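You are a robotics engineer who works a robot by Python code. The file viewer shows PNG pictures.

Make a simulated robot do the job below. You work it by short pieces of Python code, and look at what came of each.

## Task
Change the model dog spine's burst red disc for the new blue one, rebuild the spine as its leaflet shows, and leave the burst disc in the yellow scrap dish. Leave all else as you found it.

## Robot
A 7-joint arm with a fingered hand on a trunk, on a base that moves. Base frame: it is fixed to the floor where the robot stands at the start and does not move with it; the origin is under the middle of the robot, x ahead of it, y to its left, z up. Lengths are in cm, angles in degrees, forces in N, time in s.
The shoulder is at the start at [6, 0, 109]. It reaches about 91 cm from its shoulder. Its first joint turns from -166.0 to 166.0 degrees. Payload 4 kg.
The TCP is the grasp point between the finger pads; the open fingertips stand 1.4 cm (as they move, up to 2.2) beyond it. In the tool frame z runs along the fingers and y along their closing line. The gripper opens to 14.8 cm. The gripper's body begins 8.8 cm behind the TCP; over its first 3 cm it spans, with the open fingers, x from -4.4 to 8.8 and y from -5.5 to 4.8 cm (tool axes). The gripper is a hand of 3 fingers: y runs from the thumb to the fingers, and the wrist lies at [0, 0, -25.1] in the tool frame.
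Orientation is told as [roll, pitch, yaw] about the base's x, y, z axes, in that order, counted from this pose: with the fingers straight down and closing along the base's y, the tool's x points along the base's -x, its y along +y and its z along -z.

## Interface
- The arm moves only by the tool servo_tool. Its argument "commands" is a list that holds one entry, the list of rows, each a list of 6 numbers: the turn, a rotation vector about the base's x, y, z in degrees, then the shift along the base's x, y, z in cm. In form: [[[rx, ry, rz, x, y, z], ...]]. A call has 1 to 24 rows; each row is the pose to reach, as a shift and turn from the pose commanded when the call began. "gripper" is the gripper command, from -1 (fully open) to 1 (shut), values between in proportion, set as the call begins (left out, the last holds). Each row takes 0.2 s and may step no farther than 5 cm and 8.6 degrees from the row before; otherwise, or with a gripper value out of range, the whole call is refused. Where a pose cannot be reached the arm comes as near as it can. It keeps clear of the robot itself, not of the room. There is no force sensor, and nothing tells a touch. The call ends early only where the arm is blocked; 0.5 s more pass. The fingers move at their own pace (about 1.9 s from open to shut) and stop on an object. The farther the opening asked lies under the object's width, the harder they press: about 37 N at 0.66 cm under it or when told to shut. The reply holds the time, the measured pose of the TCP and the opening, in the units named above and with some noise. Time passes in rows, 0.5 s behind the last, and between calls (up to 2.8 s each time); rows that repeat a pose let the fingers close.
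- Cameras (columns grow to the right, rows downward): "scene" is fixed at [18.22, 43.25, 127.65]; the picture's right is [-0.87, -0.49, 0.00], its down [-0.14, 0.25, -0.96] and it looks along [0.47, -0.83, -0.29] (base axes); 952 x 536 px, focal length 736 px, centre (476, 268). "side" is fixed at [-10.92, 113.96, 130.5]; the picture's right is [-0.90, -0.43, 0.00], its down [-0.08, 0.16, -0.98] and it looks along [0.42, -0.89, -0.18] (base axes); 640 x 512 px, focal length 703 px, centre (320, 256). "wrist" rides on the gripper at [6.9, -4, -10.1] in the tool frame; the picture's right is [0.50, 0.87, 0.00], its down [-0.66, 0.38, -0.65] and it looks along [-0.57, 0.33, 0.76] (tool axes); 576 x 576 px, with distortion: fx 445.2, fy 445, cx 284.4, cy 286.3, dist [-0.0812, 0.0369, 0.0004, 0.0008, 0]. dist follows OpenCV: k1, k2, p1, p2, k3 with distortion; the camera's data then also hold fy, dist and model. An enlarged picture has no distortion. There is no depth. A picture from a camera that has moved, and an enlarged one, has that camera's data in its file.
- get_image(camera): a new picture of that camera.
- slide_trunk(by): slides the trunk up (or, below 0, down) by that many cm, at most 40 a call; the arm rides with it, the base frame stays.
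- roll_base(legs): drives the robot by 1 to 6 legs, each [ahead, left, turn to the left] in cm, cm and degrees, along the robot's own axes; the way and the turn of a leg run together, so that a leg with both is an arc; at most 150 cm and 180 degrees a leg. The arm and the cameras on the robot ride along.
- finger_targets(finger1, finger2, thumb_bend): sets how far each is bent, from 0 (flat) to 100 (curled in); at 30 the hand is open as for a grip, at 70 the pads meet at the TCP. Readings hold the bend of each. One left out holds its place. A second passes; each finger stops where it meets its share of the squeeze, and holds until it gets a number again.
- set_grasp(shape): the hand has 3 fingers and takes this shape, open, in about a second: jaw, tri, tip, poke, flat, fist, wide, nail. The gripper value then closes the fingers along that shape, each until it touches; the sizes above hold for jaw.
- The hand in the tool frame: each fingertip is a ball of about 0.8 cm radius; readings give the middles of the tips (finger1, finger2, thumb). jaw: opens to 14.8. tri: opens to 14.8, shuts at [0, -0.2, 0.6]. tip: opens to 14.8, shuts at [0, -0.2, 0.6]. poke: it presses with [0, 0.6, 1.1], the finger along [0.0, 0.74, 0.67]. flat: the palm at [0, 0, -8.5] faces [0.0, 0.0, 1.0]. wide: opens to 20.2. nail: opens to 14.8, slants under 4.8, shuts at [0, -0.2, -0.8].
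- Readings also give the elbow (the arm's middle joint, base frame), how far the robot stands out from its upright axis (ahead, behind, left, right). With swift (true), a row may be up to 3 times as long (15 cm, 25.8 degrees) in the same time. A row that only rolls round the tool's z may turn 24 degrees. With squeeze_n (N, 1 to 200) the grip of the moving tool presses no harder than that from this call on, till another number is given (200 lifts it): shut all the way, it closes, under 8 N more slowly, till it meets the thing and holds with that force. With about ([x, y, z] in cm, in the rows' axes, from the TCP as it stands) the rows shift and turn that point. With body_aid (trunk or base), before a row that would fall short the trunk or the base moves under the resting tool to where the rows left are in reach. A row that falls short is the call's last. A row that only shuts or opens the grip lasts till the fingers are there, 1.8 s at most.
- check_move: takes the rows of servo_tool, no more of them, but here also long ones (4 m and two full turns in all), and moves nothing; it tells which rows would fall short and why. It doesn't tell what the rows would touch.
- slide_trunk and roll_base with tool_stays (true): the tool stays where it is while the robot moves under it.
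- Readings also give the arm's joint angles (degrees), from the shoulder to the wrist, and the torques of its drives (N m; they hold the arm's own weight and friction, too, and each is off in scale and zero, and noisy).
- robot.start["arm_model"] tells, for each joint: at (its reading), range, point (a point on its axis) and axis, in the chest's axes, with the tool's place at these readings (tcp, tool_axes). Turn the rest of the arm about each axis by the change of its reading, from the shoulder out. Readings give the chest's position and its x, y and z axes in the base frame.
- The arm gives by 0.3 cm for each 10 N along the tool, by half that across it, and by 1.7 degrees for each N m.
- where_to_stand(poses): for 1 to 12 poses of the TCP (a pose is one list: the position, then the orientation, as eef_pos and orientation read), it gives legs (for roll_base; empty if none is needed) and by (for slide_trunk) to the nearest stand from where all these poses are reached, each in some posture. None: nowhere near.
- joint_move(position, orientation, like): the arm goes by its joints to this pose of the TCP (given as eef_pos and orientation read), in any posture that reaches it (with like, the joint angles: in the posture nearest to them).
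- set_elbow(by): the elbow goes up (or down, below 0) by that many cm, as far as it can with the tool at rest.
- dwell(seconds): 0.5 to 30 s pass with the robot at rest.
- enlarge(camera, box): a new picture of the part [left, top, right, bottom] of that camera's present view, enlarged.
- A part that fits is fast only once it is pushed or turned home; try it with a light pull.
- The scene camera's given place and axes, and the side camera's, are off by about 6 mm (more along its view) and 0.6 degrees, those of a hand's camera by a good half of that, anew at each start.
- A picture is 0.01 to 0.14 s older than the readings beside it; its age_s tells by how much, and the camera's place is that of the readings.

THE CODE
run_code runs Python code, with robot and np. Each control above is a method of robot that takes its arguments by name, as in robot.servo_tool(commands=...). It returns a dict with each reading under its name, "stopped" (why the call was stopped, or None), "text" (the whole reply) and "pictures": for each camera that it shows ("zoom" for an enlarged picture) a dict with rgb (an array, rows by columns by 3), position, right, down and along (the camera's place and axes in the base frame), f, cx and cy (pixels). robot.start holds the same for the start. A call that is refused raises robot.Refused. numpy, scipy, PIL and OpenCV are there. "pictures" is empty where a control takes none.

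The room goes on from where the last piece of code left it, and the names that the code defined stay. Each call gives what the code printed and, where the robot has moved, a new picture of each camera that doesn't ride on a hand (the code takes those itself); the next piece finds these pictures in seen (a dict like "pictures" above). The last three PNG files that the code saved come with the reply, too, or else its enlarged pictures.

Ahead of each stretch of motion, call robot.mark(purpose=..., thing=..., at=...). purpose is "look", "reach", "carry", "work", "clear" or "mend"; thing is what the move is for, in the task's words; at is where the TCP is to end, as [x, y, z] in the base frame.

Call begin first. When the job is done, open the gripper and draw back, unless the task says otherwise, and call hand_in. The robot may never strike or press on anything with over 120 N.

Request:
begin()

```text
The code runs in /workdir/runs/start0.
time_s: 0.0
eef_pos: [30.93, -19.62, 110.83]
orientation: [0.0, 0.0, -0.1]
gripper_width: 14.78
shape: jaw
bend: [30.0, 30.0, 30.0]
fingertips: [[7.13, 4.1, 0.59], [-7.14, 4.16, 0.61], [-0.06, -8.18, 0.6]]
joint angles: [-6.5, -8.5, -40.4, 115.0, -5.8, 71.6, -121.7]
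joint torques: [0.11, -2.77, 0.53, -7.24, -0.02, 0.04, -0.04]
elbow: [3.94, -2.56, 142.84]
trunk travel left (down, up): [-52.5, 6.5]
robot x, y, heading: [-0.29, 0.22, -0.3]
stands out: [39.2, 28.5, 31.9, 28.7]
chest position: [0.01, -0.05, 109.01]
chest axes: [[1.0, 0.0, 0.0], [0.0, 1.0, 0.0], [0.0, 0.0, 1.0]]
at 0 s; pictures: scene, side
```

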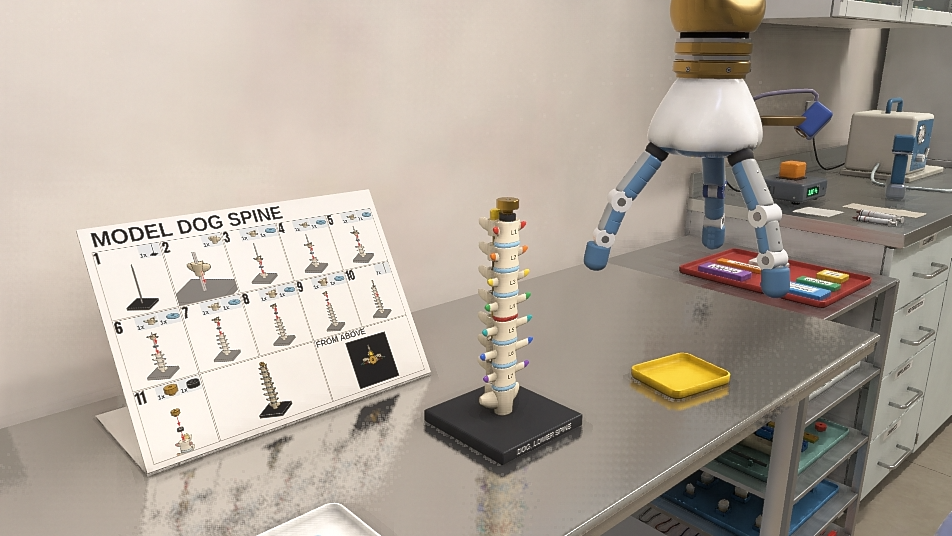

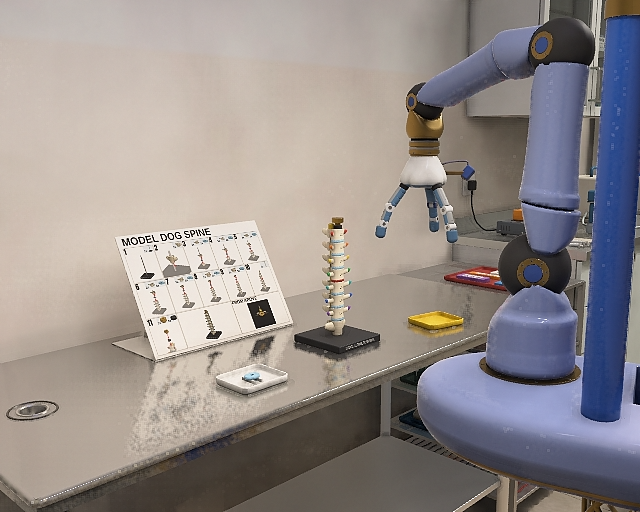

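```python
import json
from PIL import Image
print({k:v for k,v in robot.start.items() if k not in('pictures',)})
def save(p,name):
    Image.fromarray(p['rgb']).save(name)
r=robot.enlarge(camera='scene',box=[70,180,440,480]); print(r['text']); save(r['pictures']['zoom'],'leaf.png')
print({k:(v if k!='rgb' else v.shape) for k,v in r['pictures']['zoom'].items()})
r=robot.enlarge(camera='scene',box=[420,185,600,475]); save(r['pictures']['zoom'],'spine.png')
r=robot.enlarge(camera='side',box=[200,350,310,410]); save(r['pictures']['zoom'],'dish.png')
```

```text
{'stopped': None, 'text': 'time_s: 0.0\neef_pos: [30.93, -19.62, 110.83]\norientation: [0.0, 0.0, -0.1]\ngripper_width: 14.78\nshape: jaw\nbend: [30.0, 30.0, 30.0]\nfingertips: [[7.13, 4.1, 0.59], [-7.14, 4.16, 0.61], [-0.06, -8.18, 0.6]]\njoint angles: [-6.5, -8.5, -40.4, 115.0, -5.8, 71.6, -121.7]\njoint torques: [0.11, -2.77, 0.53, -7.24, -0.02, 0.04, -0.04]\nelbow: [3.94, -2.56, 142.84]\ntrunk travel left (down, up): [-52.5, 6.5]\nrobot x, y, heading: [-0.29, 0.22, -0.3]\nstands out: [39.2, 28.5, 31.9, 28.7]\nchest position: [0.01, -0.05, 109.01]\nchest axes: [[1.0, 0.0, 0.0], [0.0, 1.0, 0.0], [0.0, 0.0, 1.0]]', 'time_s': 0.0, 'eef_pos': [30.93, -19.62, 110.83], 'orientation': [0.0, 0.0, -0.1], 'gripper_width': 14.78, 'shape': 'jaw', 'bend': [30.0, 30.0, 30.0], 'fingertips': [[7.13, 4.1, 0.59], [-7.14, 4.16, 0.61], [-0.06, -8.18, 0.6]], 'joint angles': [-6.5, -8.5, -40.4, 115.0, -5.8, 71.6, -121.7], 'joint torques': [0.11, -2.77, 0.53, -7.24, -0.02, 0.04, -0.04], 'elbow': [3.94, -2.56, 142.84], 'trunk travel left (down, up)': [-52.5, 6.5], 'robot x, y, heading': [-0.29, 0.22, -0.3], 'stands out': [39.2, 28.5, 31.9, 28.7], 'chest position': [0.01, -0.05, 109.01], 'chest axes': [[1.0, 0.0, 0.0], [0.0, 1.0, 0.0], [0.0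, 0.0, 1.0]], 'arm_model': {'at': [-6.51, -8.55, -40.4, 115.03, -5.82, 71.59, -121.73], 'range': [[-164.0, 164.0], [-84.0, 118.0], [-147.0, 147.0], [2.0, 147.0], [-164.0, 164.0], [-115.0, 115.0], [-172.0, 172.0]], 'point': [[6.0, 0.0, -16.17], [6.0, 0.0, 0.02], [4.51, -0.17, 10.01], [4.03, -2.61, 33.72], [13.16, -8.69, 33.9], [30.91, -19.67, 26.95], [30.91, -19.67, 19.95]], 'axis': [[0.0, 0.0, -1.0], [-0.1134, 0.9935, 0.0], [-0.1476, -0.0169, 0.9889], [0.5505, 0.8293, 0.0963], [0.807, -0.499, -0.3159], [0.5259, 0.8505, 0.0001], [0.0, 0.0001, -1.0]], 'slides': [False, False, False, False, False, False, False], 'tcp': [30.91, -19.66, 1.88], 'tool_axes': [[-1.0, 0.0, 0.0], [0.0, 1.0, 0.0001], [0.0, 0.0001, -1.0]]}}
1.79 times; it has an f, cx and cy of its own
{'position': array([ 18.22,  43.25, 127.65]), 'right': array([-0.8706, -0.492 ,  0.    ]), 'down': array([-0.1428,  0.2526, -0.957 ]), 'along': array([ 0.4709, -0.8331, -0.2901]), 'f': 1315.6, 'cx': 850.5, 'cy': 157.2, 'age_s': 0.076, 'rgb': (536, 952, 3)}
at 0 s; pictures: leaf.png, spine.png, dish.png
```

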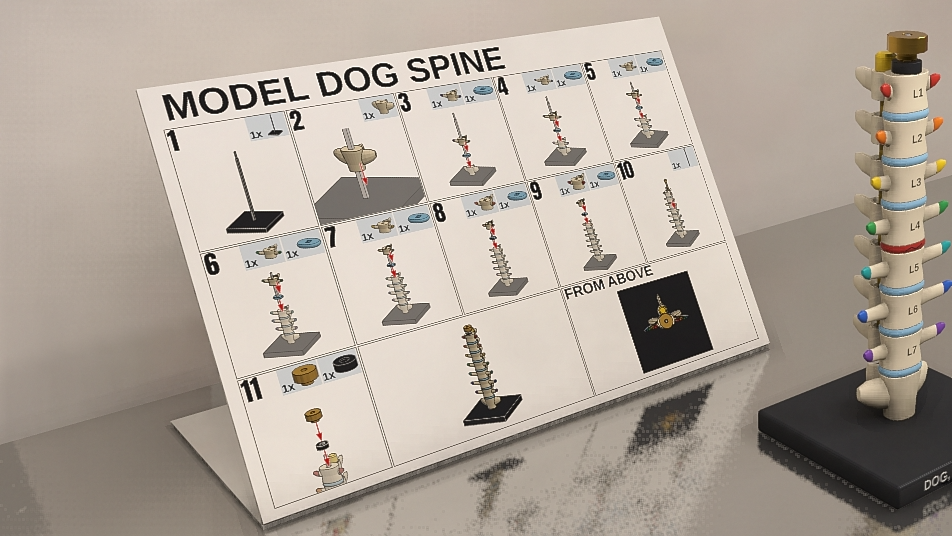

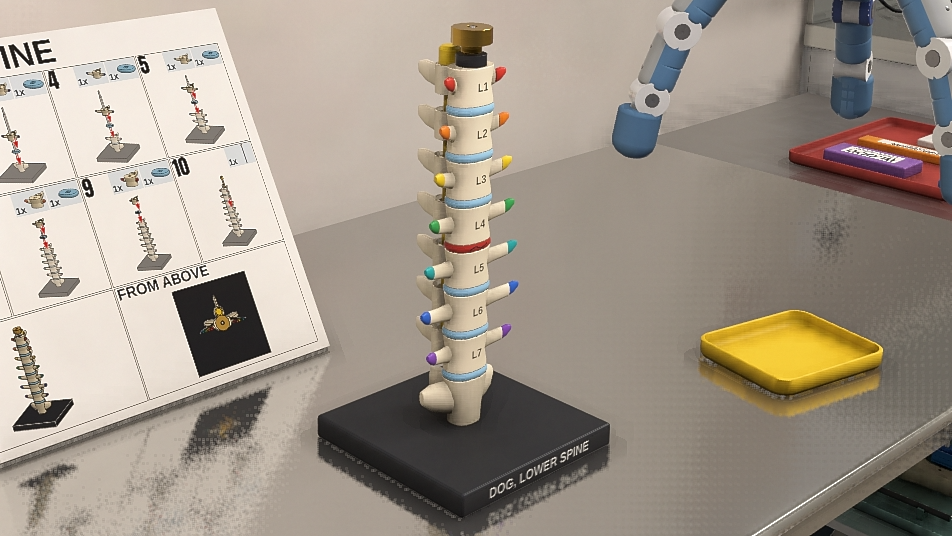

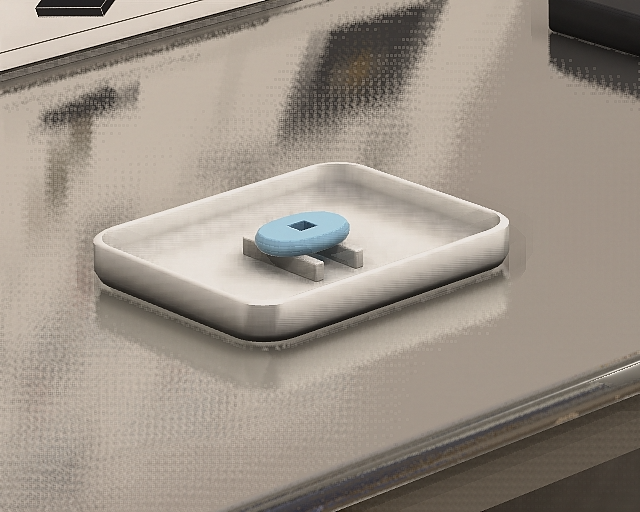

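```python
def zoom(cam,box,name=None):
    r=robot.enlarge(camera=cam,box=box); p=r['pictures']['zoom']
    if name: save(p,name)
    return p
z=zoom('scene',[90,240,250,330],'a.png')
z=zoom('scene',[240,205,400,295],'b.png')
z=zoom('scene',[125,375,285,465],'c.png')
```

```text
at 0 s; pictures: a.png, b.png, c.png
```

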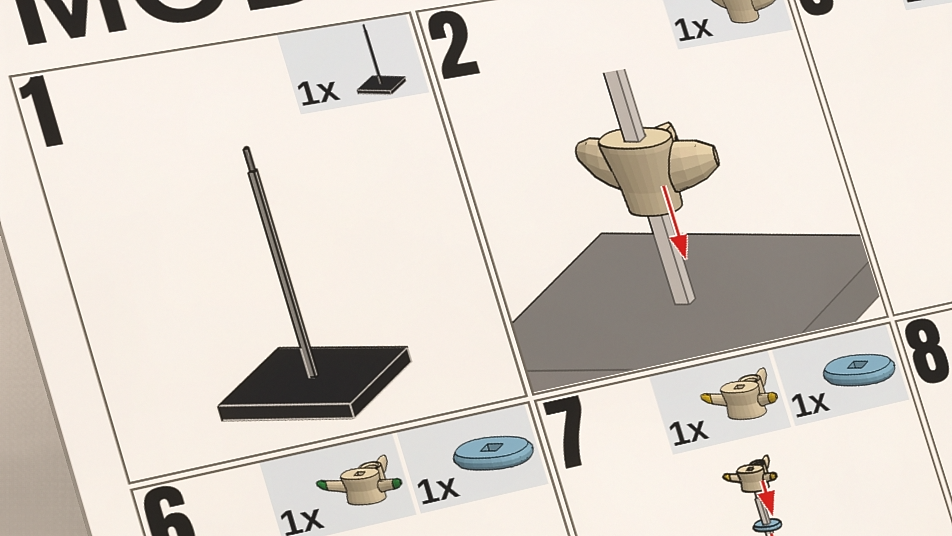

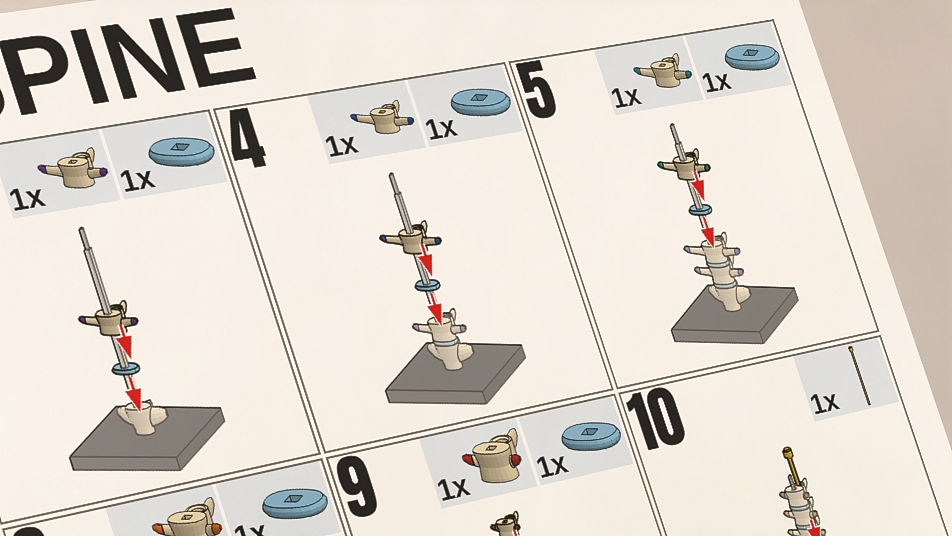

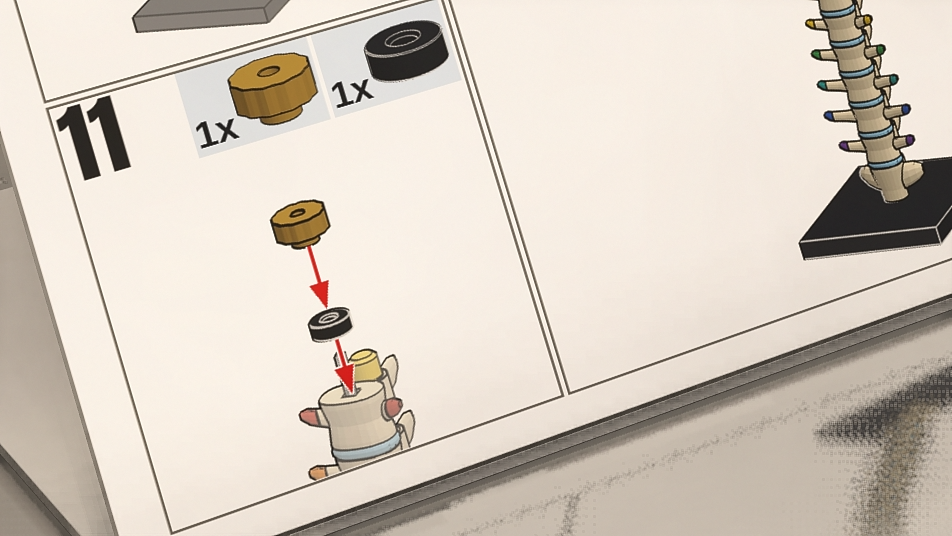

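```python
z=zoom('scene',[270,260,430,350],'a.png')
z=zoom('scene',[270,320,430,410],'b.png')
z=zoom('scene',[430,190,590,280],'c.png')
```

```text
at 0 s; pictures: a.png, b.png, c.png
```

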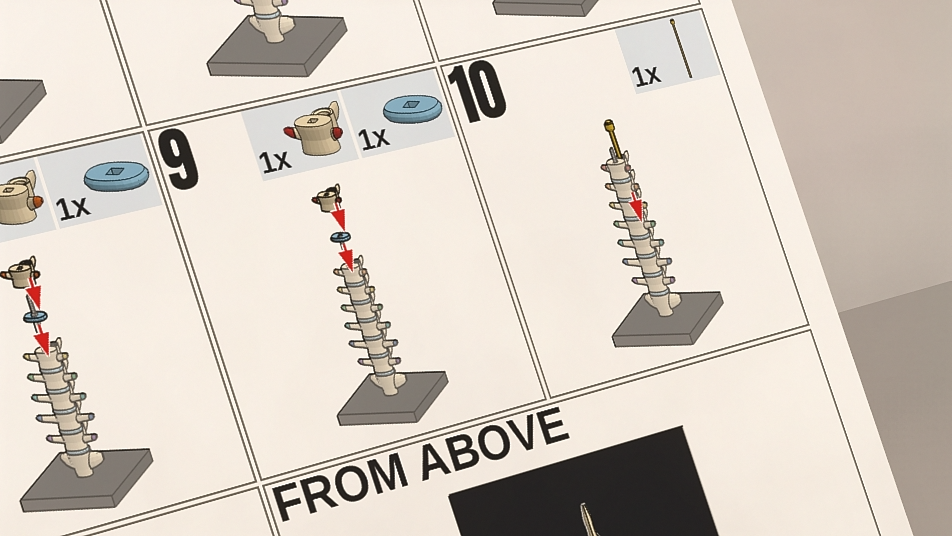

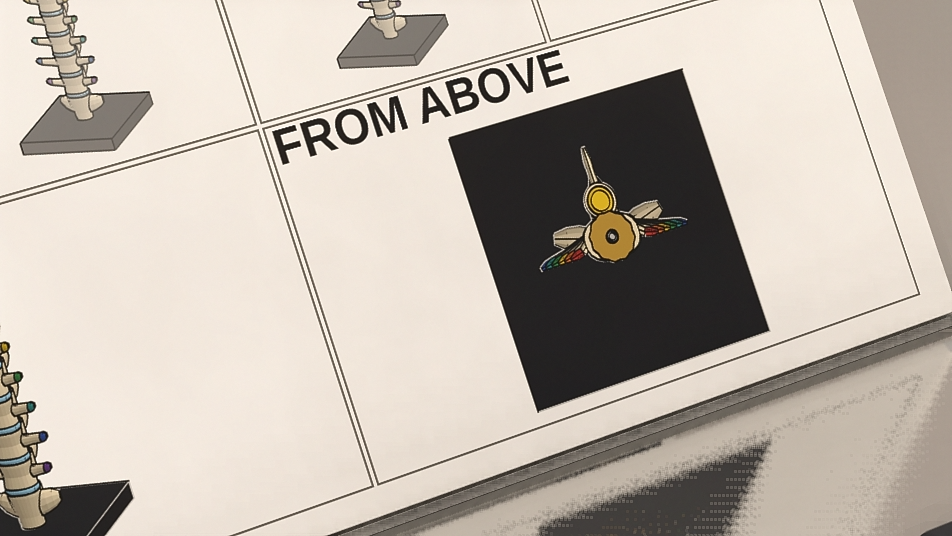

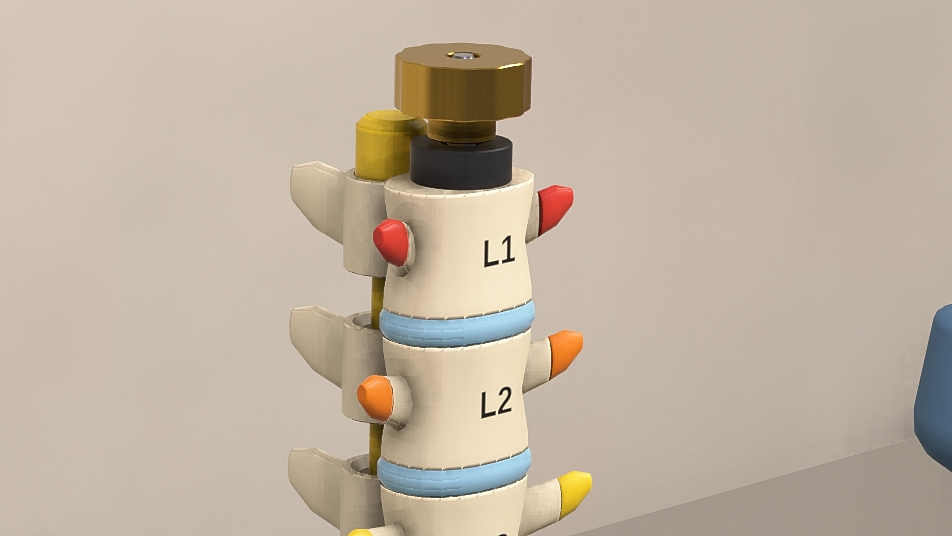

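```python
r=robot.get_image(camera='wrist'); w0=r['pictures']['wrist']; save(w0,'a.png')
print({k:(v if k!='rgb' else v.shape) for k,v in w0.items()})
z=zoom('scene',[430,270,590,360],'b.png')
z=zoom('scene',[420,350,600,470],'c.png')
```

```text
{'position': array([ 23.94, -23.79, 120.99]), 'right': array([-5.005e-01,  8.657e-01,  1.000e-04]), 'down': array([0.6555, 0.3788, 0.6532]), 'along': array([ 0.5655,  0.327 , -0.7571]), 'f': 445.2, 'cx': 284.4, 'cy': 286.3, 'fy': 445.0, 'dist': array([-0.0812,  0.0369,  0.0004,  0.0008,  0.    ]), 'model': 'radial', 'age_s': 0.083, 'rgb': (576, 576, 3)}
at 0 s; pictures: a.png, b.png, c.png
```

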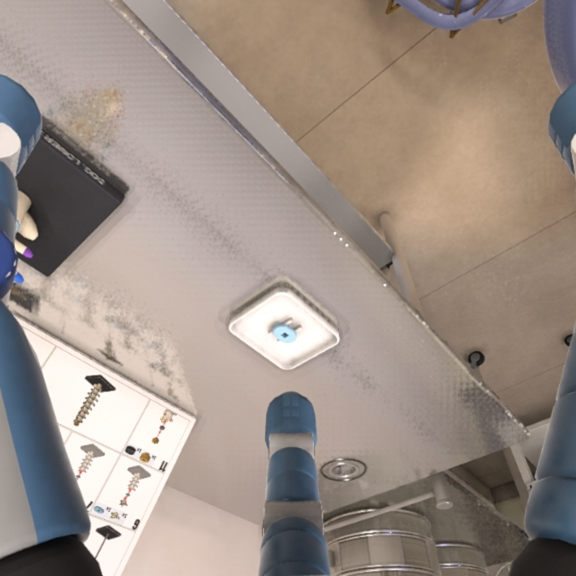

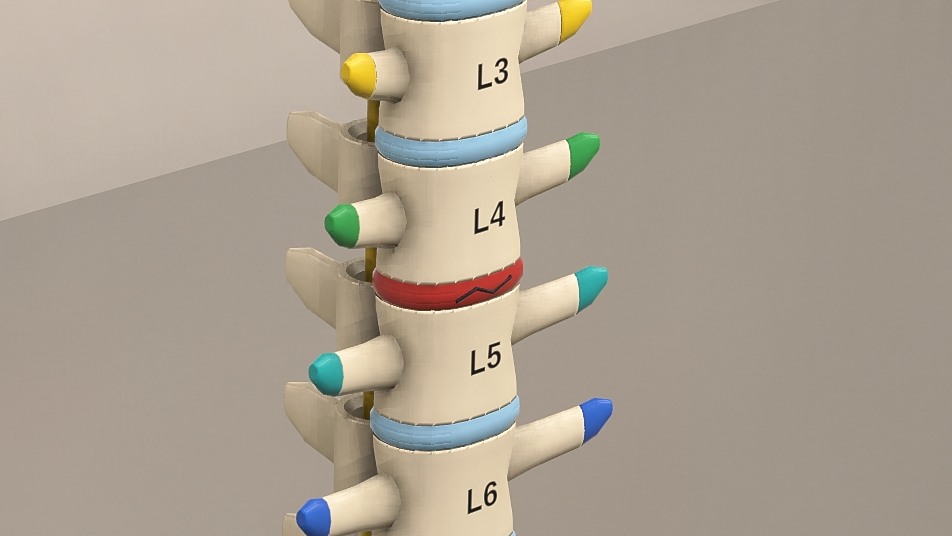

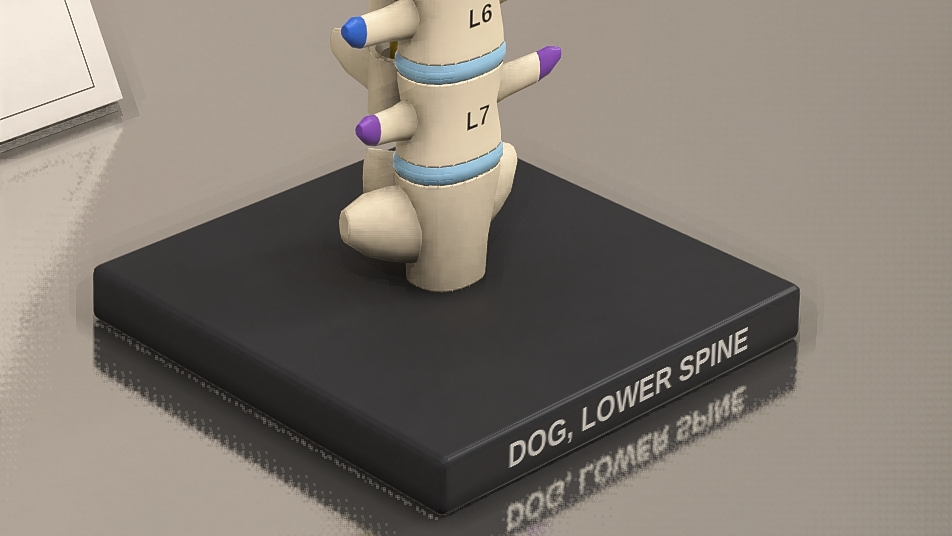

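```python
import cv2
from scipy.spatial.transform import Rotation as Rot
from scipy.optimize import least_squares
np.set_printoptions(precision=3,suppress=True,linewidth=150)
def ray(p,u,v):
    if 'dist' in p and p['dist'] is not None and np.any(np.array(p['dist'])!=0):
        K=np.array([[p['f'],0,p['cx']],[0,p.get('fy',p['f']),p['cy']],[0,0,1]])
        x,y=cv2.undistortPoints(np.array([[[u,v]]],float),K,np.array(p['dist'],float))[0,0]
    else:
        x=(u-p['cx'])/p['f']; y=(v-p['cy'])/p['f']
    d=np.array(p['right'])*x+np.array(p['down'])*y+np.array(p['along'])
    return np.array(p['position'],float),d/np.linalg.norm(d)
def proj(p,X):
    X=np.atleast_2d(X)-np.array(p['position'])
    c=np.stack([X@p['right'],X@p['down'],X@p['along']],1)
    x=c[:,0]/c[:,2]; y=c[:,1]/c[:,2]
    if 'dist' in p and p['dist'] is not None:
        k1,k2,p1,p2,k3=p['dist']; r2=x*x+y*y; g=1+k1*r2+k2*r2*r2+k3*r2**3
        x,y=x*g+2*p1*x*y+p2*(r2+2*x*x), y*g+p1*(r2+2*y*y)+2*p2*x*y
    return np.stack([p['f']*x+p['cx'],p.get('fy',p['f'])*y+p['cy']],1).squeeze()
def tri(obs):
    A=np.zeros((3,3));b=np.zeros(3);R=[]
    for p,u,v in obs:
        o,d=ray(p,u,v);M=np.eye(3)-np.outer(d,d);A+=M;b+=M@o;R.append((o,M))
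    X=np.linalg.solve(A,b)
    return X,[round(float(np.linalg.norm(M@(X-o))),2) for o,M in R]
def onz(p,u,v,z):
    o,d=ray(p,u,v);return o+d*(z-o[2])/d[2]
zs_base=z
zw_base=zoom('wrist',[0,110,170,280],'a.png')
zw_dish=zoom('wrist',[220,265,350,395],'b.png')
zd_base=zoom('side',[285,285,395,365],'c.png')
for p in (zw_base,zw_dish,zd_base): print({k:(v if k!='rgb' else v.shape) for k,v in p.items()})
```

```text
{'position': array([ 23.94, -23.79, 120.99]), 'right': array([-0.5  ,  0.866,  0.   ]), 'down': array([0.655, 0.379, 0.653]), 'along': array([ 0.566,  0.327, -0.757]), 'f': 1420.8, 'cx': 943.2, 'cy': 590.5, 'age_s': 0.083, 'rgb': (576, 576, 3)}
{'position': array([ 23.94, -23.79, 120.99]), 'right': array([-0.5  ,  0.866,  0.   ]), 'down': array([0.655, 0.379, 0.653]), 'along': array([ 0.566,  0.327, -0.757]), 'f': 1960.3, 'cx': 285.3, 'cy': 93.9, 'age_s': 0.083, 'rgb': (576, 576, 3)}
{'position': array([-10.92, 113.96, 130.5 ]), 'right': array([-0.902, -0.431,  0.   ]), 'down': array([-0.077,  0.16 , -0.984]), 'along': array([ 0.424, -0.888, -0.178]), 'f': 4092.2, 'cx': 203.6, 'cy': -145.5, 'age_s': 0.07, 'rgb': (512, 640, 3)}
at 0 s; pictures: a.png, b.png, c.png
```

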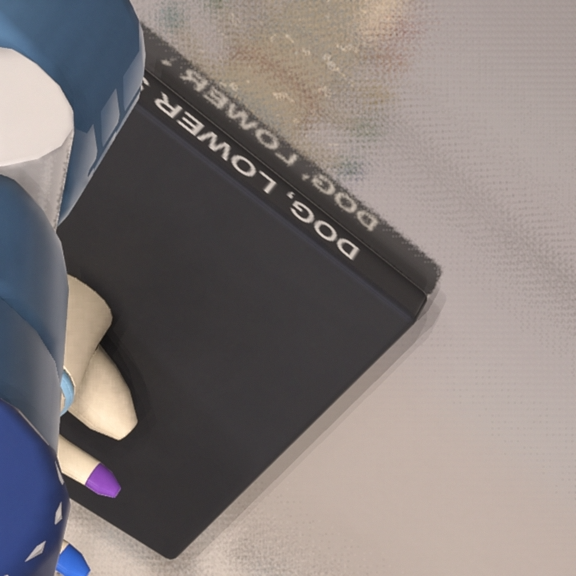

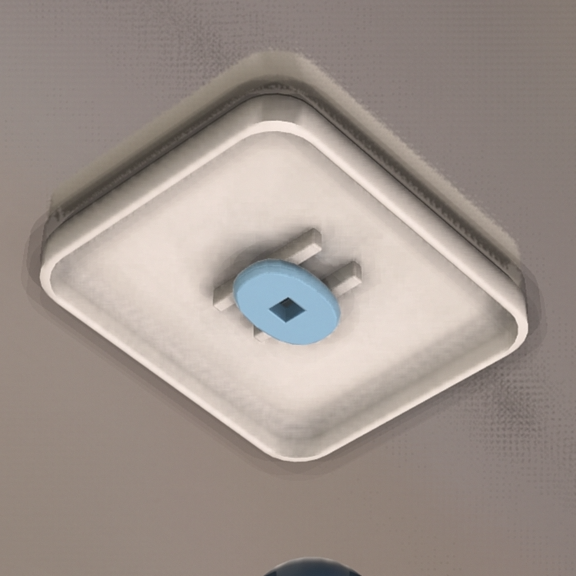

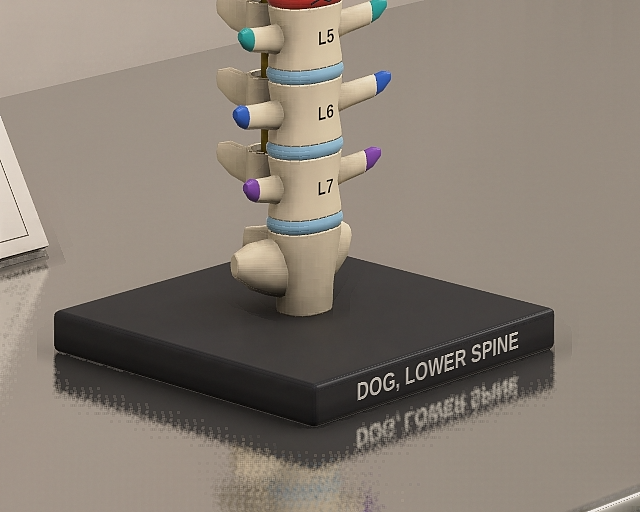

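```python
zd_dish=zoom('side',[200,350,310,410])
pts={'near_top':[(zs_base,446,461),(zw_base,417,318),(zd_base,316,387)],
'near_bot':[(zs_base,446,517),(zw_base,429,294),(zd_base,316,428)],
'left_top':[(zs_base,94,268),(zw_base,172,560),(zd_base,54,311)],
'purple':[(zs_base,365,129),(zw_base,119,490),(zd_base,248,188)],
'disc':[(zw_dish,287,310),(zd_dish,303,226)]}
for k,o in pts.items():
    print(k,tri(o), tri(o[:2]) if len(o)>2 else '')
```

```text
near_top (array([ 52.489, -26.626,  81.144]), [1.3, 0.31, 1.06]) (array([ 53.599, -26.869,  80.091]), [0.56, 0.56])
near_bot (array([ 52.522, -26.669,  79.459]), [1.28, 0.26, 1.08]) (array([ 53.638, -26.913,  78.38 ]), [0.51, 0.51])
left_top (array([ 66.7  , -31.361,  81.136]), [1.41, 0.3, 1.18]) (array([ 68.493, -31.916,  79.787]), [0.39, 0.39])
purple (array([ 58.061, -32.124,  87.301]), [1.26, 0.2, 1.1]) (array([ 59.462, -32.586,  86.276]), [0.38, 0.38])
disc (array([60.223, -2.692, 81.662]), [0.22, 0.22])
at 0 s; pictures: 017_zoom.png
```

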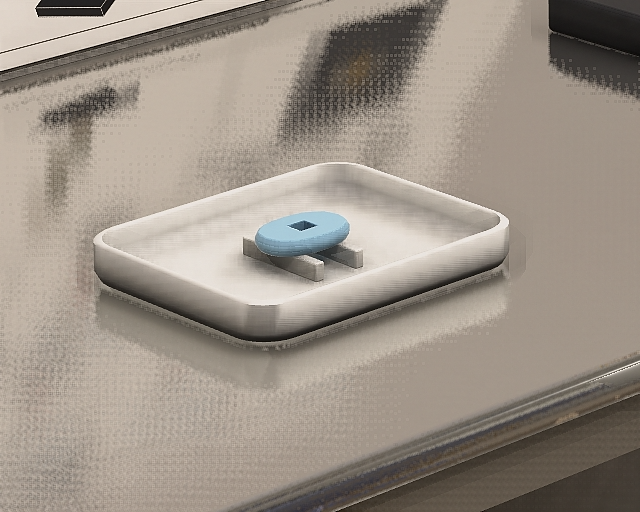

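```python
st=robot.start
def Rtool(ori):
    return Rot.from_euler('xyz',ori,degrees=True).as_matrix()@np.diag([-1.,1,-1])
def tipsW(r):
    return np.array(r['eef_pos'])+np.array(r['fingertips'])@Rtool(r['orientation']).T
print(tipsW(st))
zs_hand=zoom('scene',[570,130,860,310],'a.png')
zd_hand=zoom('side',[365,145,485,250],'b.png')
print(proj(zs_hand,tipsW(st)),proj(zd_hand,tipsW(st)), proj(w0,tipsW(st)))
zd_top=zoom('side',[285,205,395,290],'c.png')
```

```text
[[ 23.807 -15.508 110.24 ]
 [ 38.077 -15.472 110.22 ]
 [ 30.976 -27.8   110.23 ]]
[[695.214 450.443]
 [166.049 376.679]
 [508.717 314.215]] [[437.896 451.859]
 [ 93.287 429.44 ]
 [350.961 401.877]] [[573.427 127.943]
 [287.33  412.484]
 [  6.692 130.091]]
at 0 s; pictures: a.png, b.png, c.png
```

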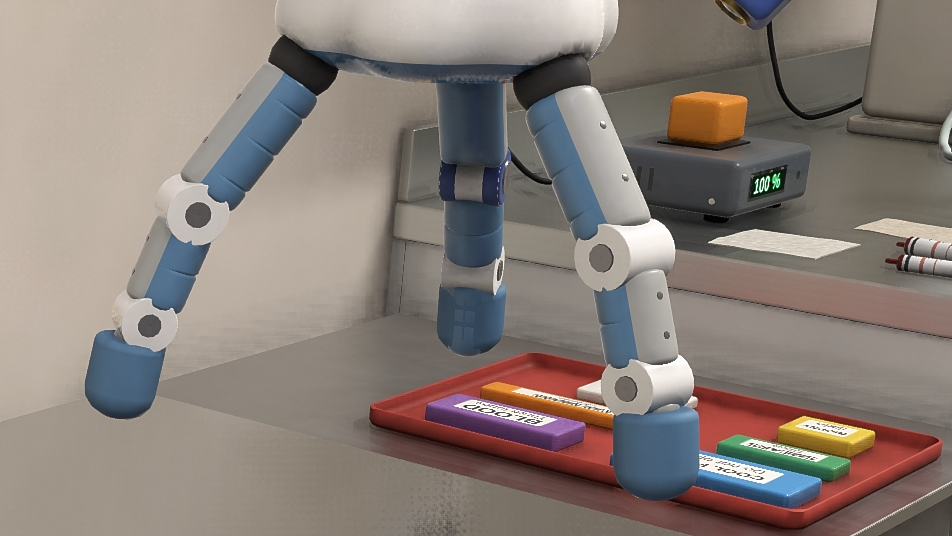

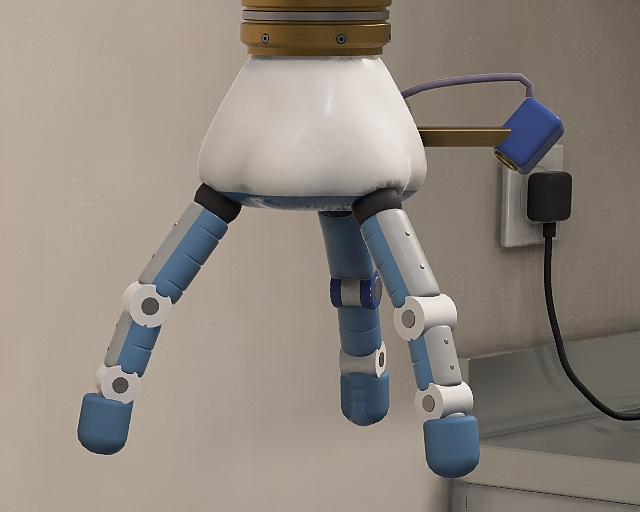

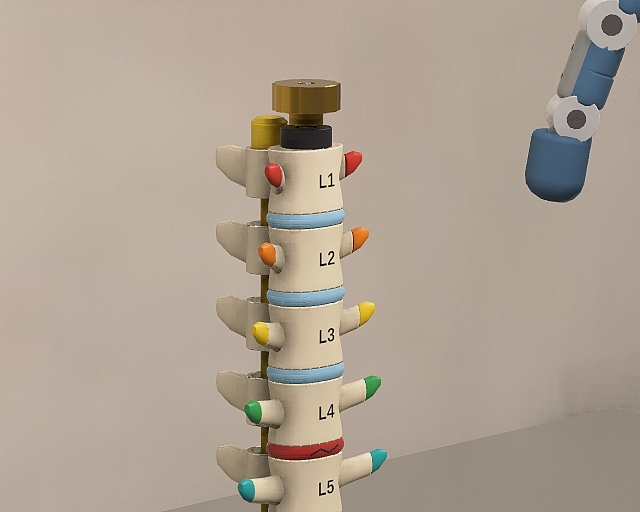

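```python
CAL={'scene':np.zeros(6),'side':np.zeros(6),'wrist':np.zeros(6)}
def camname(p):
    pos=np.array(p['position'])
    if np.linalg.norm(pos-[18.22,43.25,127.65])<0.1: return 'scene'
    if np.linalg.norm(pos-[-10.92,113.96,130.5])<0.1: return 'side'
    return 'wrist'
def orth(M):
    U,S,Vt=np.linalg.svd(M);return U@Vt
def cor(p,cal=None):
    cal=CAL if cal is None else cal
    c=cal[camname(p)]
    M=orth(np.stack([p['right'],p['down'],p['along']],1).astype(float))
    q=dict(p);q['position']=np.array(p['position'])+M@c[:3]
    M2=M@Rot.from_rotvec(c[3:],degrees=True).as_matrix()
    q['right'],q['down'],q['along']=M2.T
    return q
OBS=[] # (pic,name,u,v,sigma_px)
KNOWN={} # name:(X,sigma)
def add(p,name,u,v,s=None):
    if s is None: s=max(1.0,p['f']/1500)
    OBS.append(({k:v_ for k,v_ in p.items() if k!='rgb'},name,u,v,s))
T=tipsW(st)
for i,n in enumerate(['f1_0','f2_0','th_0']): KNOWN[n]=(T[i],0.08)
for n,uv in zip(['f1_0','f2_0','th_0'],[(656,470),(121,391),(470,331)]): add(zs_hand,n,*uv,3)
for n,uv in zip(['f1_0','f2_0','th_0'],[(451,457),(103,435),(365,407)]): add(zd_hand,n,*uv,2)
add(w0,'f2_0',290,415,4)
for k,o in pts.items():
    for p,u,v in o: add(p,k,u,v,2.5)
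add(zs_base,'right_top',800,287,2.5); add(zd_base,'right_top',554,310,2.5)
zs_top=zoom('scene',[430,190,590,280])
add(zs_top,'studtop',463,56,2); add(zd_top,'studtop',306,82,2)
add(zs_top,'L1l',384,237,3); add(zd_top,'L1l',271,171,2)
add(zs_top,'L1r',570,192,3); add(zd_top,'L1r',360,155,2)
CONS=[lambda P:[(P['near_top'][2]-P['left_top'][2])/0.05,(P['near_top'][2]-P['right_top'][2])/0.05,
   (P['near_top'][0]-P['near_bot'][0])/0.1,(P['near_top'][1]-P['near_bot'][1])/0.1,
   np.dot(P['left_top']-P['near_top'],P['right_top']-P['near_top'])/15/0.1]]
PT={}
def BA(verbose=True):
    global CAL,PT
    names=sorted({o[1] for o in OBS})
    x0=[np.concatenate([CAL[c] for c in('scene','side','wrist')])]
    for n in names:
        if n in PT: x0.append(PT[n])
        elif n in KNOWN: x0.append(KNOWN[n][0])
        else: x0.append(tri([(cor(o[0]),o[2],o[3]) for o in OBS if o[1]==n])[0])
    x0=np.concatenate(x0)
    sig=np.array([.5,.5,.9,.6,.6,.6]*2+[.3,.3,.45,.35,.35,.35])
    def unpack(x):
        return {c:x[6*i:6*i+6] for i,c in enumerate(('scene','side','wrist'))},{n:x[18+3*i:21+3*i] for i,n in enumerate(names)}
    def res(x):
        cal,P=unpack(x);r=[x[:18]/sig];cache={}
        for p,n,u,v,s in OBS:
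            key=(tuple(p['position']),tuple(p['along']),tuple(p['right']),p['f'],p['cx'],p['cy'])
            if key not in cache: cache[key]=cor(p,cal)
            r.append((proj(cache[key],P[n])-[u,v])/s)
        for n,(X,s) in KNOWN.items():
            if n in P: r.append((P[n]-X)/s)
        for c in CONS: r.append(np.array(c(P)))
        return np.concatenate(r)
    S=least_squares(res,x0,loss='soft_l1',f_scale=2)
    CAL,P=unpack(S.x);PT=dict(P)
    cov=np.linalg.inv(S.jac.T@S.jac);sd=np.sqrt(np.diag(cov))
    if verbose:
        print('cost',S.cost,len(S.fun));print(CAL);print(sd[:18])
        for i,n in enumerate(names): print(n,P[n],sd[18+3*i:21+3*i])
        rr=S.fun[18:18+2*len(OBS)].reshape(-1,2)
        for o,e in zip(OBS,rr):
            if np.abs(e).max()>2.2: print('  big',camname(o[0]),o[1],e)
BA()
```

```text
cost 4.225189991562033 90
{'scene': array([ 0.328, -0.099,  0.597,  0.255,  0.86 , -0.307]), 'side': array([-0.012, -0.093,  0.221,  0.063, -0.185,  0.055]), 'wrist': array([-0.122,  0.024,  0.234, -0.088, -0.027, -0.166])}
[0.322 0.244 0.368 0.196 0.241 0.256 0.419 0.404 0.724 0.165 0.171 0.245 0.176 0.178 0.314 0.254 0.309 0.231]
L1l [ 56.891 -32.922 107.022] [0.592 1.161 0.287]
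L1r [ 55.349 -38.314 107.058] [0.663 1.438 0.324]
disc [60.604 -2.682 81.756] [0.273 0.253 0.245]
f1_0 [ 23.779 -15.506 110.237] [0.065 0.078 0.063]
f2_0 [ 38.137 -15.45  110.227] [0.071 0.077 0.065]
left_top [ 66.075 -31.435  81.76 ] [0.33  0.341 0.241]
near_bot [ 52.058 -26.78   80.118] [0.231 0.29  0.243]
near_top [ 52.05  -26.762  81.765] [0.228 0.29  0.235]
purple [ 57.452 -32.079  87.95 ] [0.26  0.324 0.216]
right_top [ 47.427 -40.629  81.765] [0.215 0.374 0.236]
studtop [ 56.361 -35.195 110.351] [0.719 1.475 0.302]
th_0 [ 30.94  -27.809 110.227] [0.066 0.079 0.064]
at 0 s; pictures: 021_zoom.png
```

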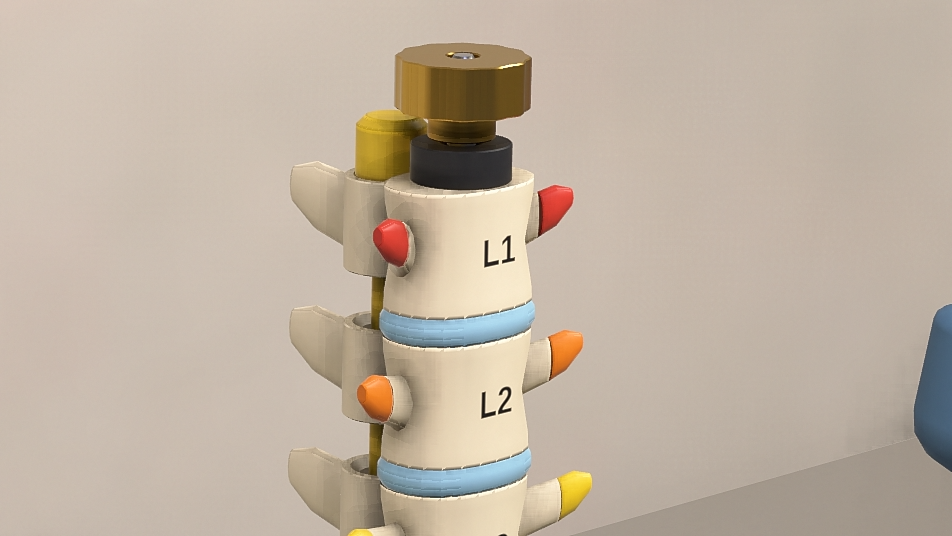

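```python
AX=np.array([56.7,-36.0])
def onaxis(p,u,v,xy=None):
    xy=AX if xy is None else xy
    o,d=ray(cor(p),u,v); t=((xy-o[:2])@d[:2])/(d[:2]@d[:2]); X=o+t*d
    n=np.array([-d[1],d[0]]);n/=np.linalg.norm(n)
    return round(X[2],2), round(float((X[:2]-xy)@n),2)
for n,u,v in [('stud',463,56),('nutTL',395,57),('nutTR',531,57),('nutBL',395,107),('nutBR',531,107),('spTL',411,143),('spTR',513,143),('spBL',411,178),('spBR',513,178),('L1TL',384,184),('L1TR',534,176),('L1BL',384,309),('L1BR',532,301),('L2TL',383,334),('L2TR',531,327),('L2BL',381,457),('L2BR',529,449),('L3TL',381,483),('L3TR',528,474)]:
    print(n,onaxis(zs_top,u,v))
def ortho(p,z,xr,yr,res=0.1):
    xs=np.arange(xr[1],xr[0],-res);ys=np.arange(yr[1],yr[0],-res)
    Y,X=np.meshgrid(ys,xs);P=np.stack([X.ravel(),Y.ravel(),np.full(X.size,z)],1)
    uv=proj(cor(p),P).astype(np.float32).reshape(X.shape+(2,))
    return cv2.remap(p['rgb'],uv[...,0],uv[...,1],cv2.INTER_CUBIC)
def grid(im,xr,yr,res,step):
    im=im.copy()
    for x in np.arange(np.ceil(xr[0]/step)*step,xr[1],step):
        r=int((xr[1]-x)/res);cv2.line(im,(0,r),(im.shape[1],r),(0,255,0),1);cv2.putText(im,'%g'%x,(2,r-2),0,0.45,(255,0,0),1)
    for y in np.arange(np.ceil(yr[0]/step)*step,yr[1],step):
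        c=int((yr[1]-y)/res);cv2.line(im,(c,0),(c,im.shape[0]),(0,255,0),1);cv2.putText(im,'%g'%y,(c+2,12),0,0.45,(255,0,0),1)
    return im
xr,yr=(20,100),(-90,30)
Image.fromarray(grid(ortho(st['pictures']['scene'],80.1,xr,yr,0.125),xr,yr,0.125,10)).save('a.png')
Image.fromarray(grid(ortho(st['pictures']['side'],80.1,xr,yr,0.125),xr,yr,0.125,10)).save('b.png')
Image.fromarray(grid(ortho(w0,80.1,xr,yr,0.125),xr,yr,0.125,10)).save('c.png')
```

```text
stud (np.float64(110.18), 0.05)
nutTL (np.float64(110.13), 1.42)
nutTR (np.float64(110.18), -1.33)
nutBL (np.float64(109.1), 1.4)
nutBR (np.float64(109.15), -1.36)
spTL (np.float64(108.36), 1.07)
spTR (np.float64(108.4), -1.01)
spBL (np.float64(107.63), 1.05)
spBR (np.float64(107.67), -1.03)
L1TL (np.float64(107.5), 1.6)
L1TR (np.float64(107.72), -1.45)
L1BL (np.float64(104.86), 1.56)
L1BR (np.float64(105.09), -1.48)
L2TL (np.float64(104.33), 1.57)
L2TR (np.float64(104.54), -1.48)
L2BL (np.float64(101.68), 1.57)
L2BR (np.float64(101.92), -1.5)
L3TL (np.float64(101.11), 1.56)
L3TR (np.float64(101.38), -1.5)
at 0 s; pictures: a.png, b.png, c.png
```

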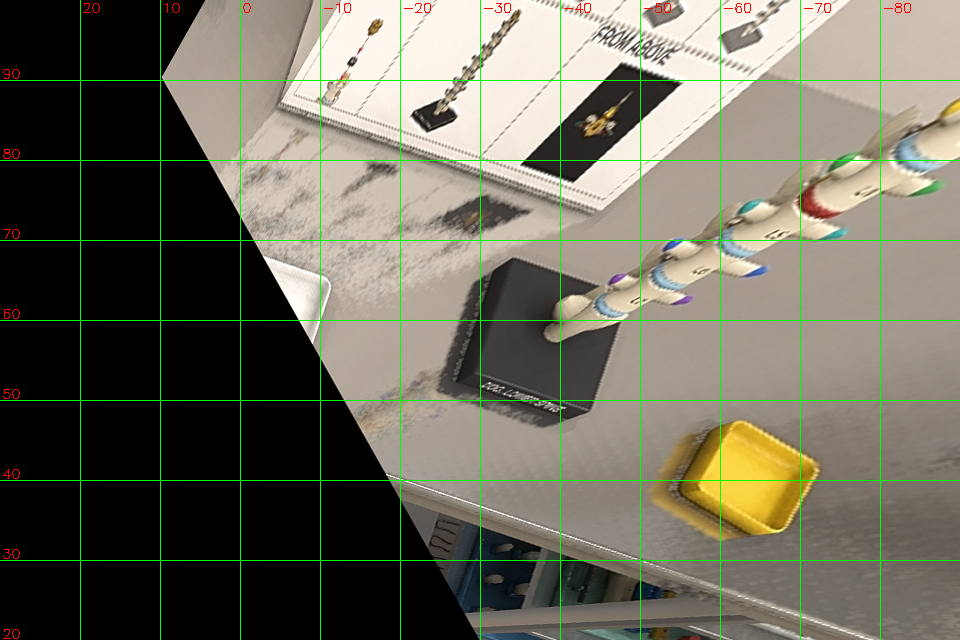

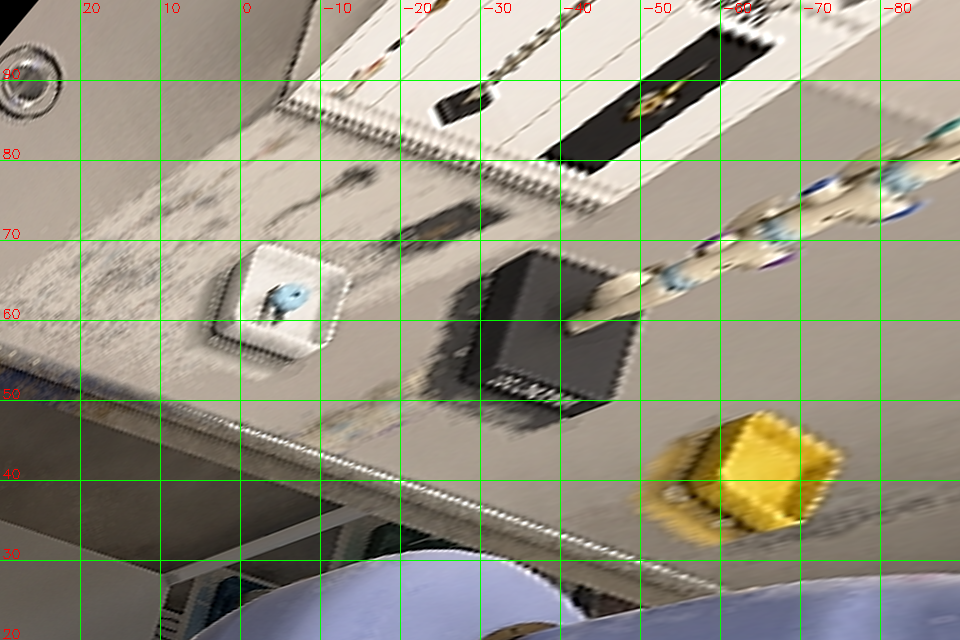

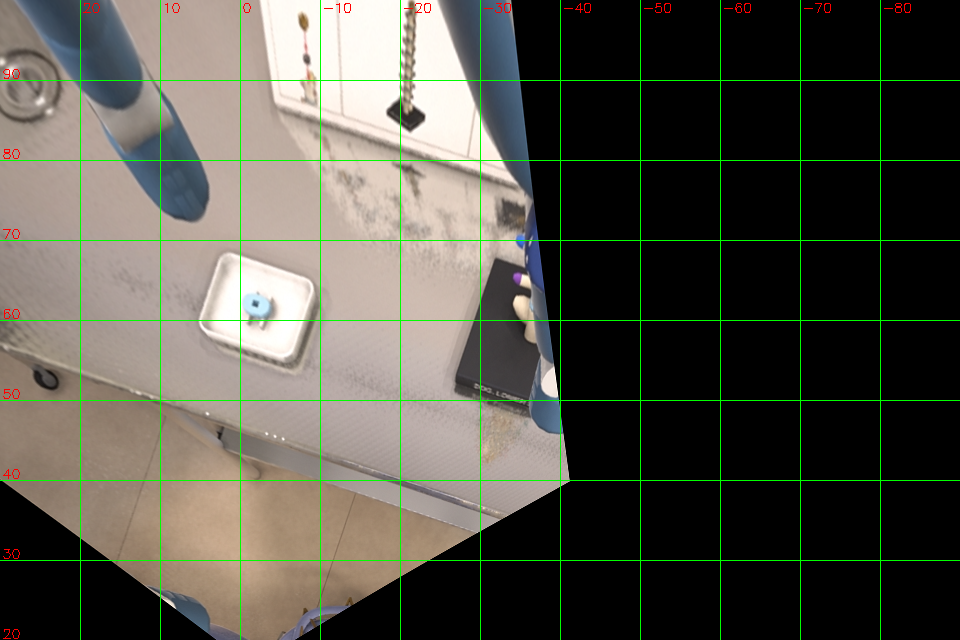

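```python
def ori_of(R): return Rot.from_matrix(R@np.diag([-1.,1,-1])).as_euler('xyz',degrees=True)
def RT(yaw,tilt=0):
    # tilt>0: hand leans to the thumb's side (tool z swings to the fingers' side)
    return Rot.from_euler('z',yaw,degrees=True).as_matrix()@Rot.from_euler('x',tilt,degrees=True).as_matrix()@np.diag([-1.,1,-1])
print(RT(-108.7,27))
poses=[[56.7,-36,111]+list(ori_of(RT(-108.7))),[56.7,-36,118]+list(ori_of(RT(-108.7))),[56.7,-36,133]+list(ori_of(RT(-108.7,30))),[56.7,-36,96]+list(ori_of(RT(-108.7,27))),[60.6,-2.7,82]+list(ori_of(RT(-108.7))),[39,-61,82]+list(ori_of(RT(-108.7,27)))]
poses=[[float(x) for x in p] for p in poses]
print(robot.where_to_stand(poses=poses)['text'])
print(robot.check_move(commands=[[[0,0,-90,25.8,-16.4,5]]])['text'])
```

```text
[[ 0.321  0.844  0.43 ]
 [ 0.947 -0.286 -0.146]
 [ 0.     0.454 -0.891]]
legs: [[15.0, -22.5, 0.0]]
by: 0.0
would fall short: row 1 (row 1: the arm is stretched; short by 3.7 cm and 10.0 degrees; no clear posture reaches the last pose from here; it does with the base 7.1 cm ahead and -7.1 to the left; it does with the tool turned by [0.0, -30.0, 0.0] degrees about the base axes; with body_aid the robot looks for a place from which the rows are in reach)
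fingertips at the last pose, as now bent (base frame): [[60.8, -29.0, 115.3], [60.8, -43.2, 115.3], [48.5, -36.1, 115.3]]
at 0 s; pictures: scene, side
```

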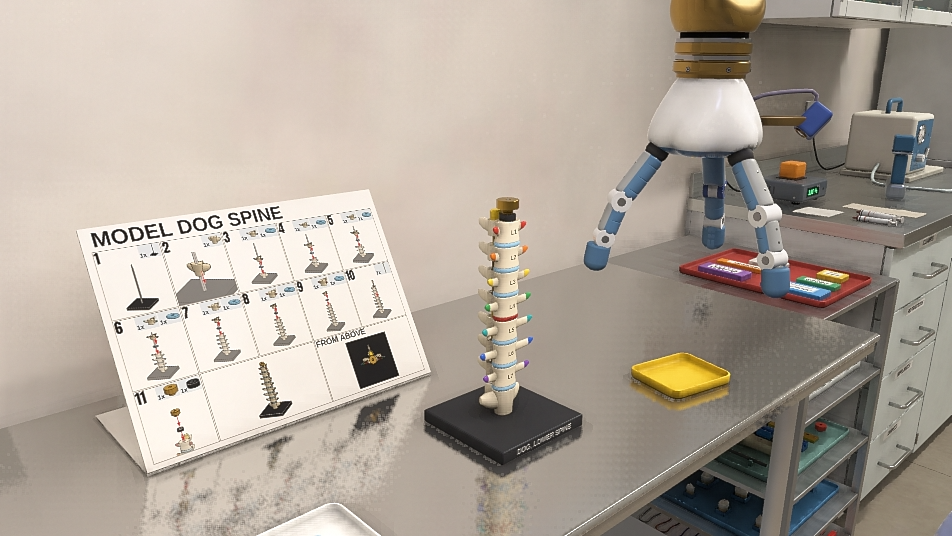

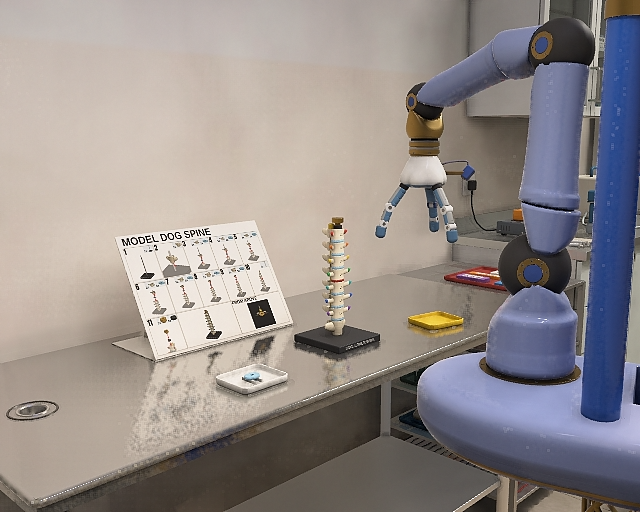

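```python
robot.mark(purpose='reach',thing='brass nut of the spine',at=[35.3,-38.0,110.8])
r=robot.roll_base(legs=[[4.4,-18.4,0]]); print(r['text']); last=r
```

```text
time_s: 2.0
eef_pos: [35.27, -37.88, 110.89]
orientation: [0.0, 0.0, -0.1]
gripper_width: 14.78
shape: jaw
bend: [30.0, 30.0, 30.0]
fingertips: [[7.13, 4.1, 0.59], [-7.14, 4.16, 0.61], [-0.06, -8.18, 0.6]]
joint angles: [-6.5, -8.5, -40.4, 115.0, -5.8, 71.6, -121.7]
joint torques: [0.28, -2.99, 0.41, -7.1, -0.09, -0.04, 0.0]
elbow: [8.56, -20.94, 142.79]
trunk travel left (down, up): [-52.5, 6.5]
robot x, y, heading: [4.13, -18.23, -0.0]
stands out: [39.2, 32.8, 32.0, 31.1]
chest position: [4.38, -18.09, 108.98]
chest axes: [[1.0, 0.0, 0.0001], [0.0, 1.0, -0.0002], [-0.0001, 0.0002, 1.0]]
at 2 s; pictures: scene, side
```

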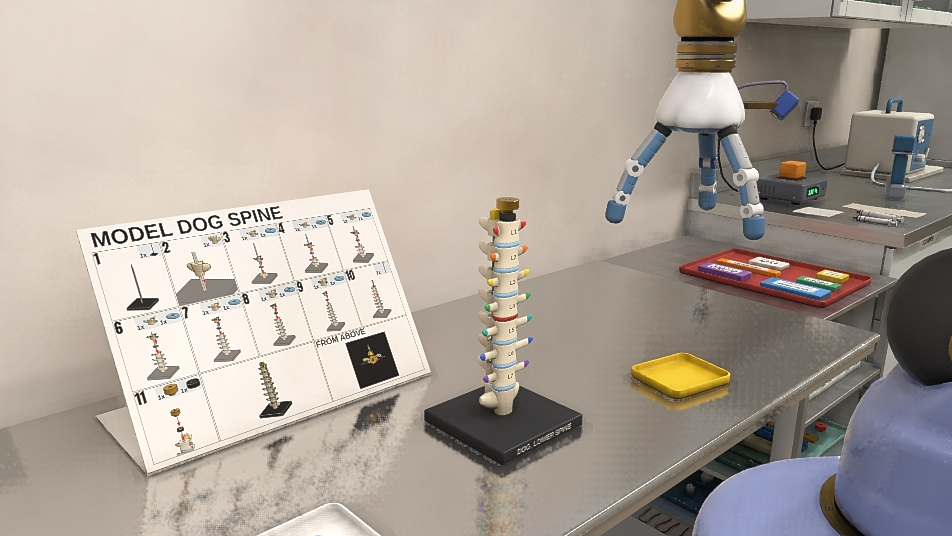

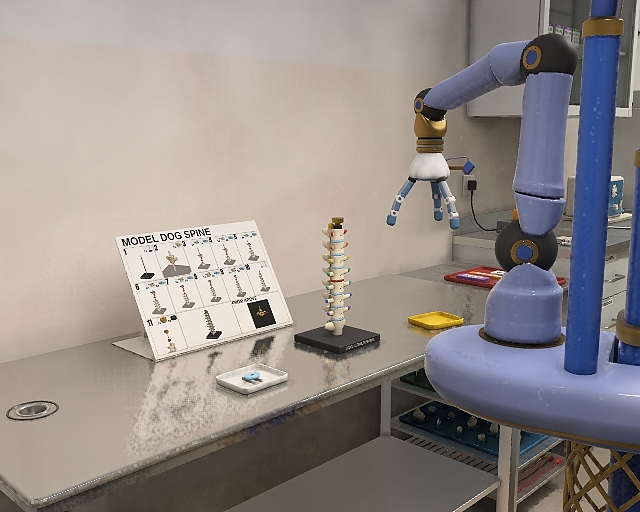

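```python
r=robot.get_image(camera='wrist'); w1=r['pictures']['wrist']; save(w1,'a.png'); r1=r
print(r['text'])
zs_h1=zoom('scene',[590,140,790,255],'b.png')
zd_h1=zoom('side',[370,150,480,240],'c.png')
print(proj(cor(zs_h1),tipsW(r1)),proj(cor(zd_h1),tipsW(r1)))
```

```text
taken
Traceback (most recent call last):
  File "code12", line 6, in <module>
    print(proj(cor(zs_h1),tipsW(r1)),proj(cor(zd_h1),tipsW(r1)))
                          ~~~~~^^^^
  File "code7", line 6, in tipsW
    return np.array(r['eef_pos'])+np.array(r['fingertips'])@Rtool(r['orientation']).T
                    ~^^^^^^^^^^^
KeyError: 'eef_pos'
at 2 s; pictures: a.png, b.png, c.png
```

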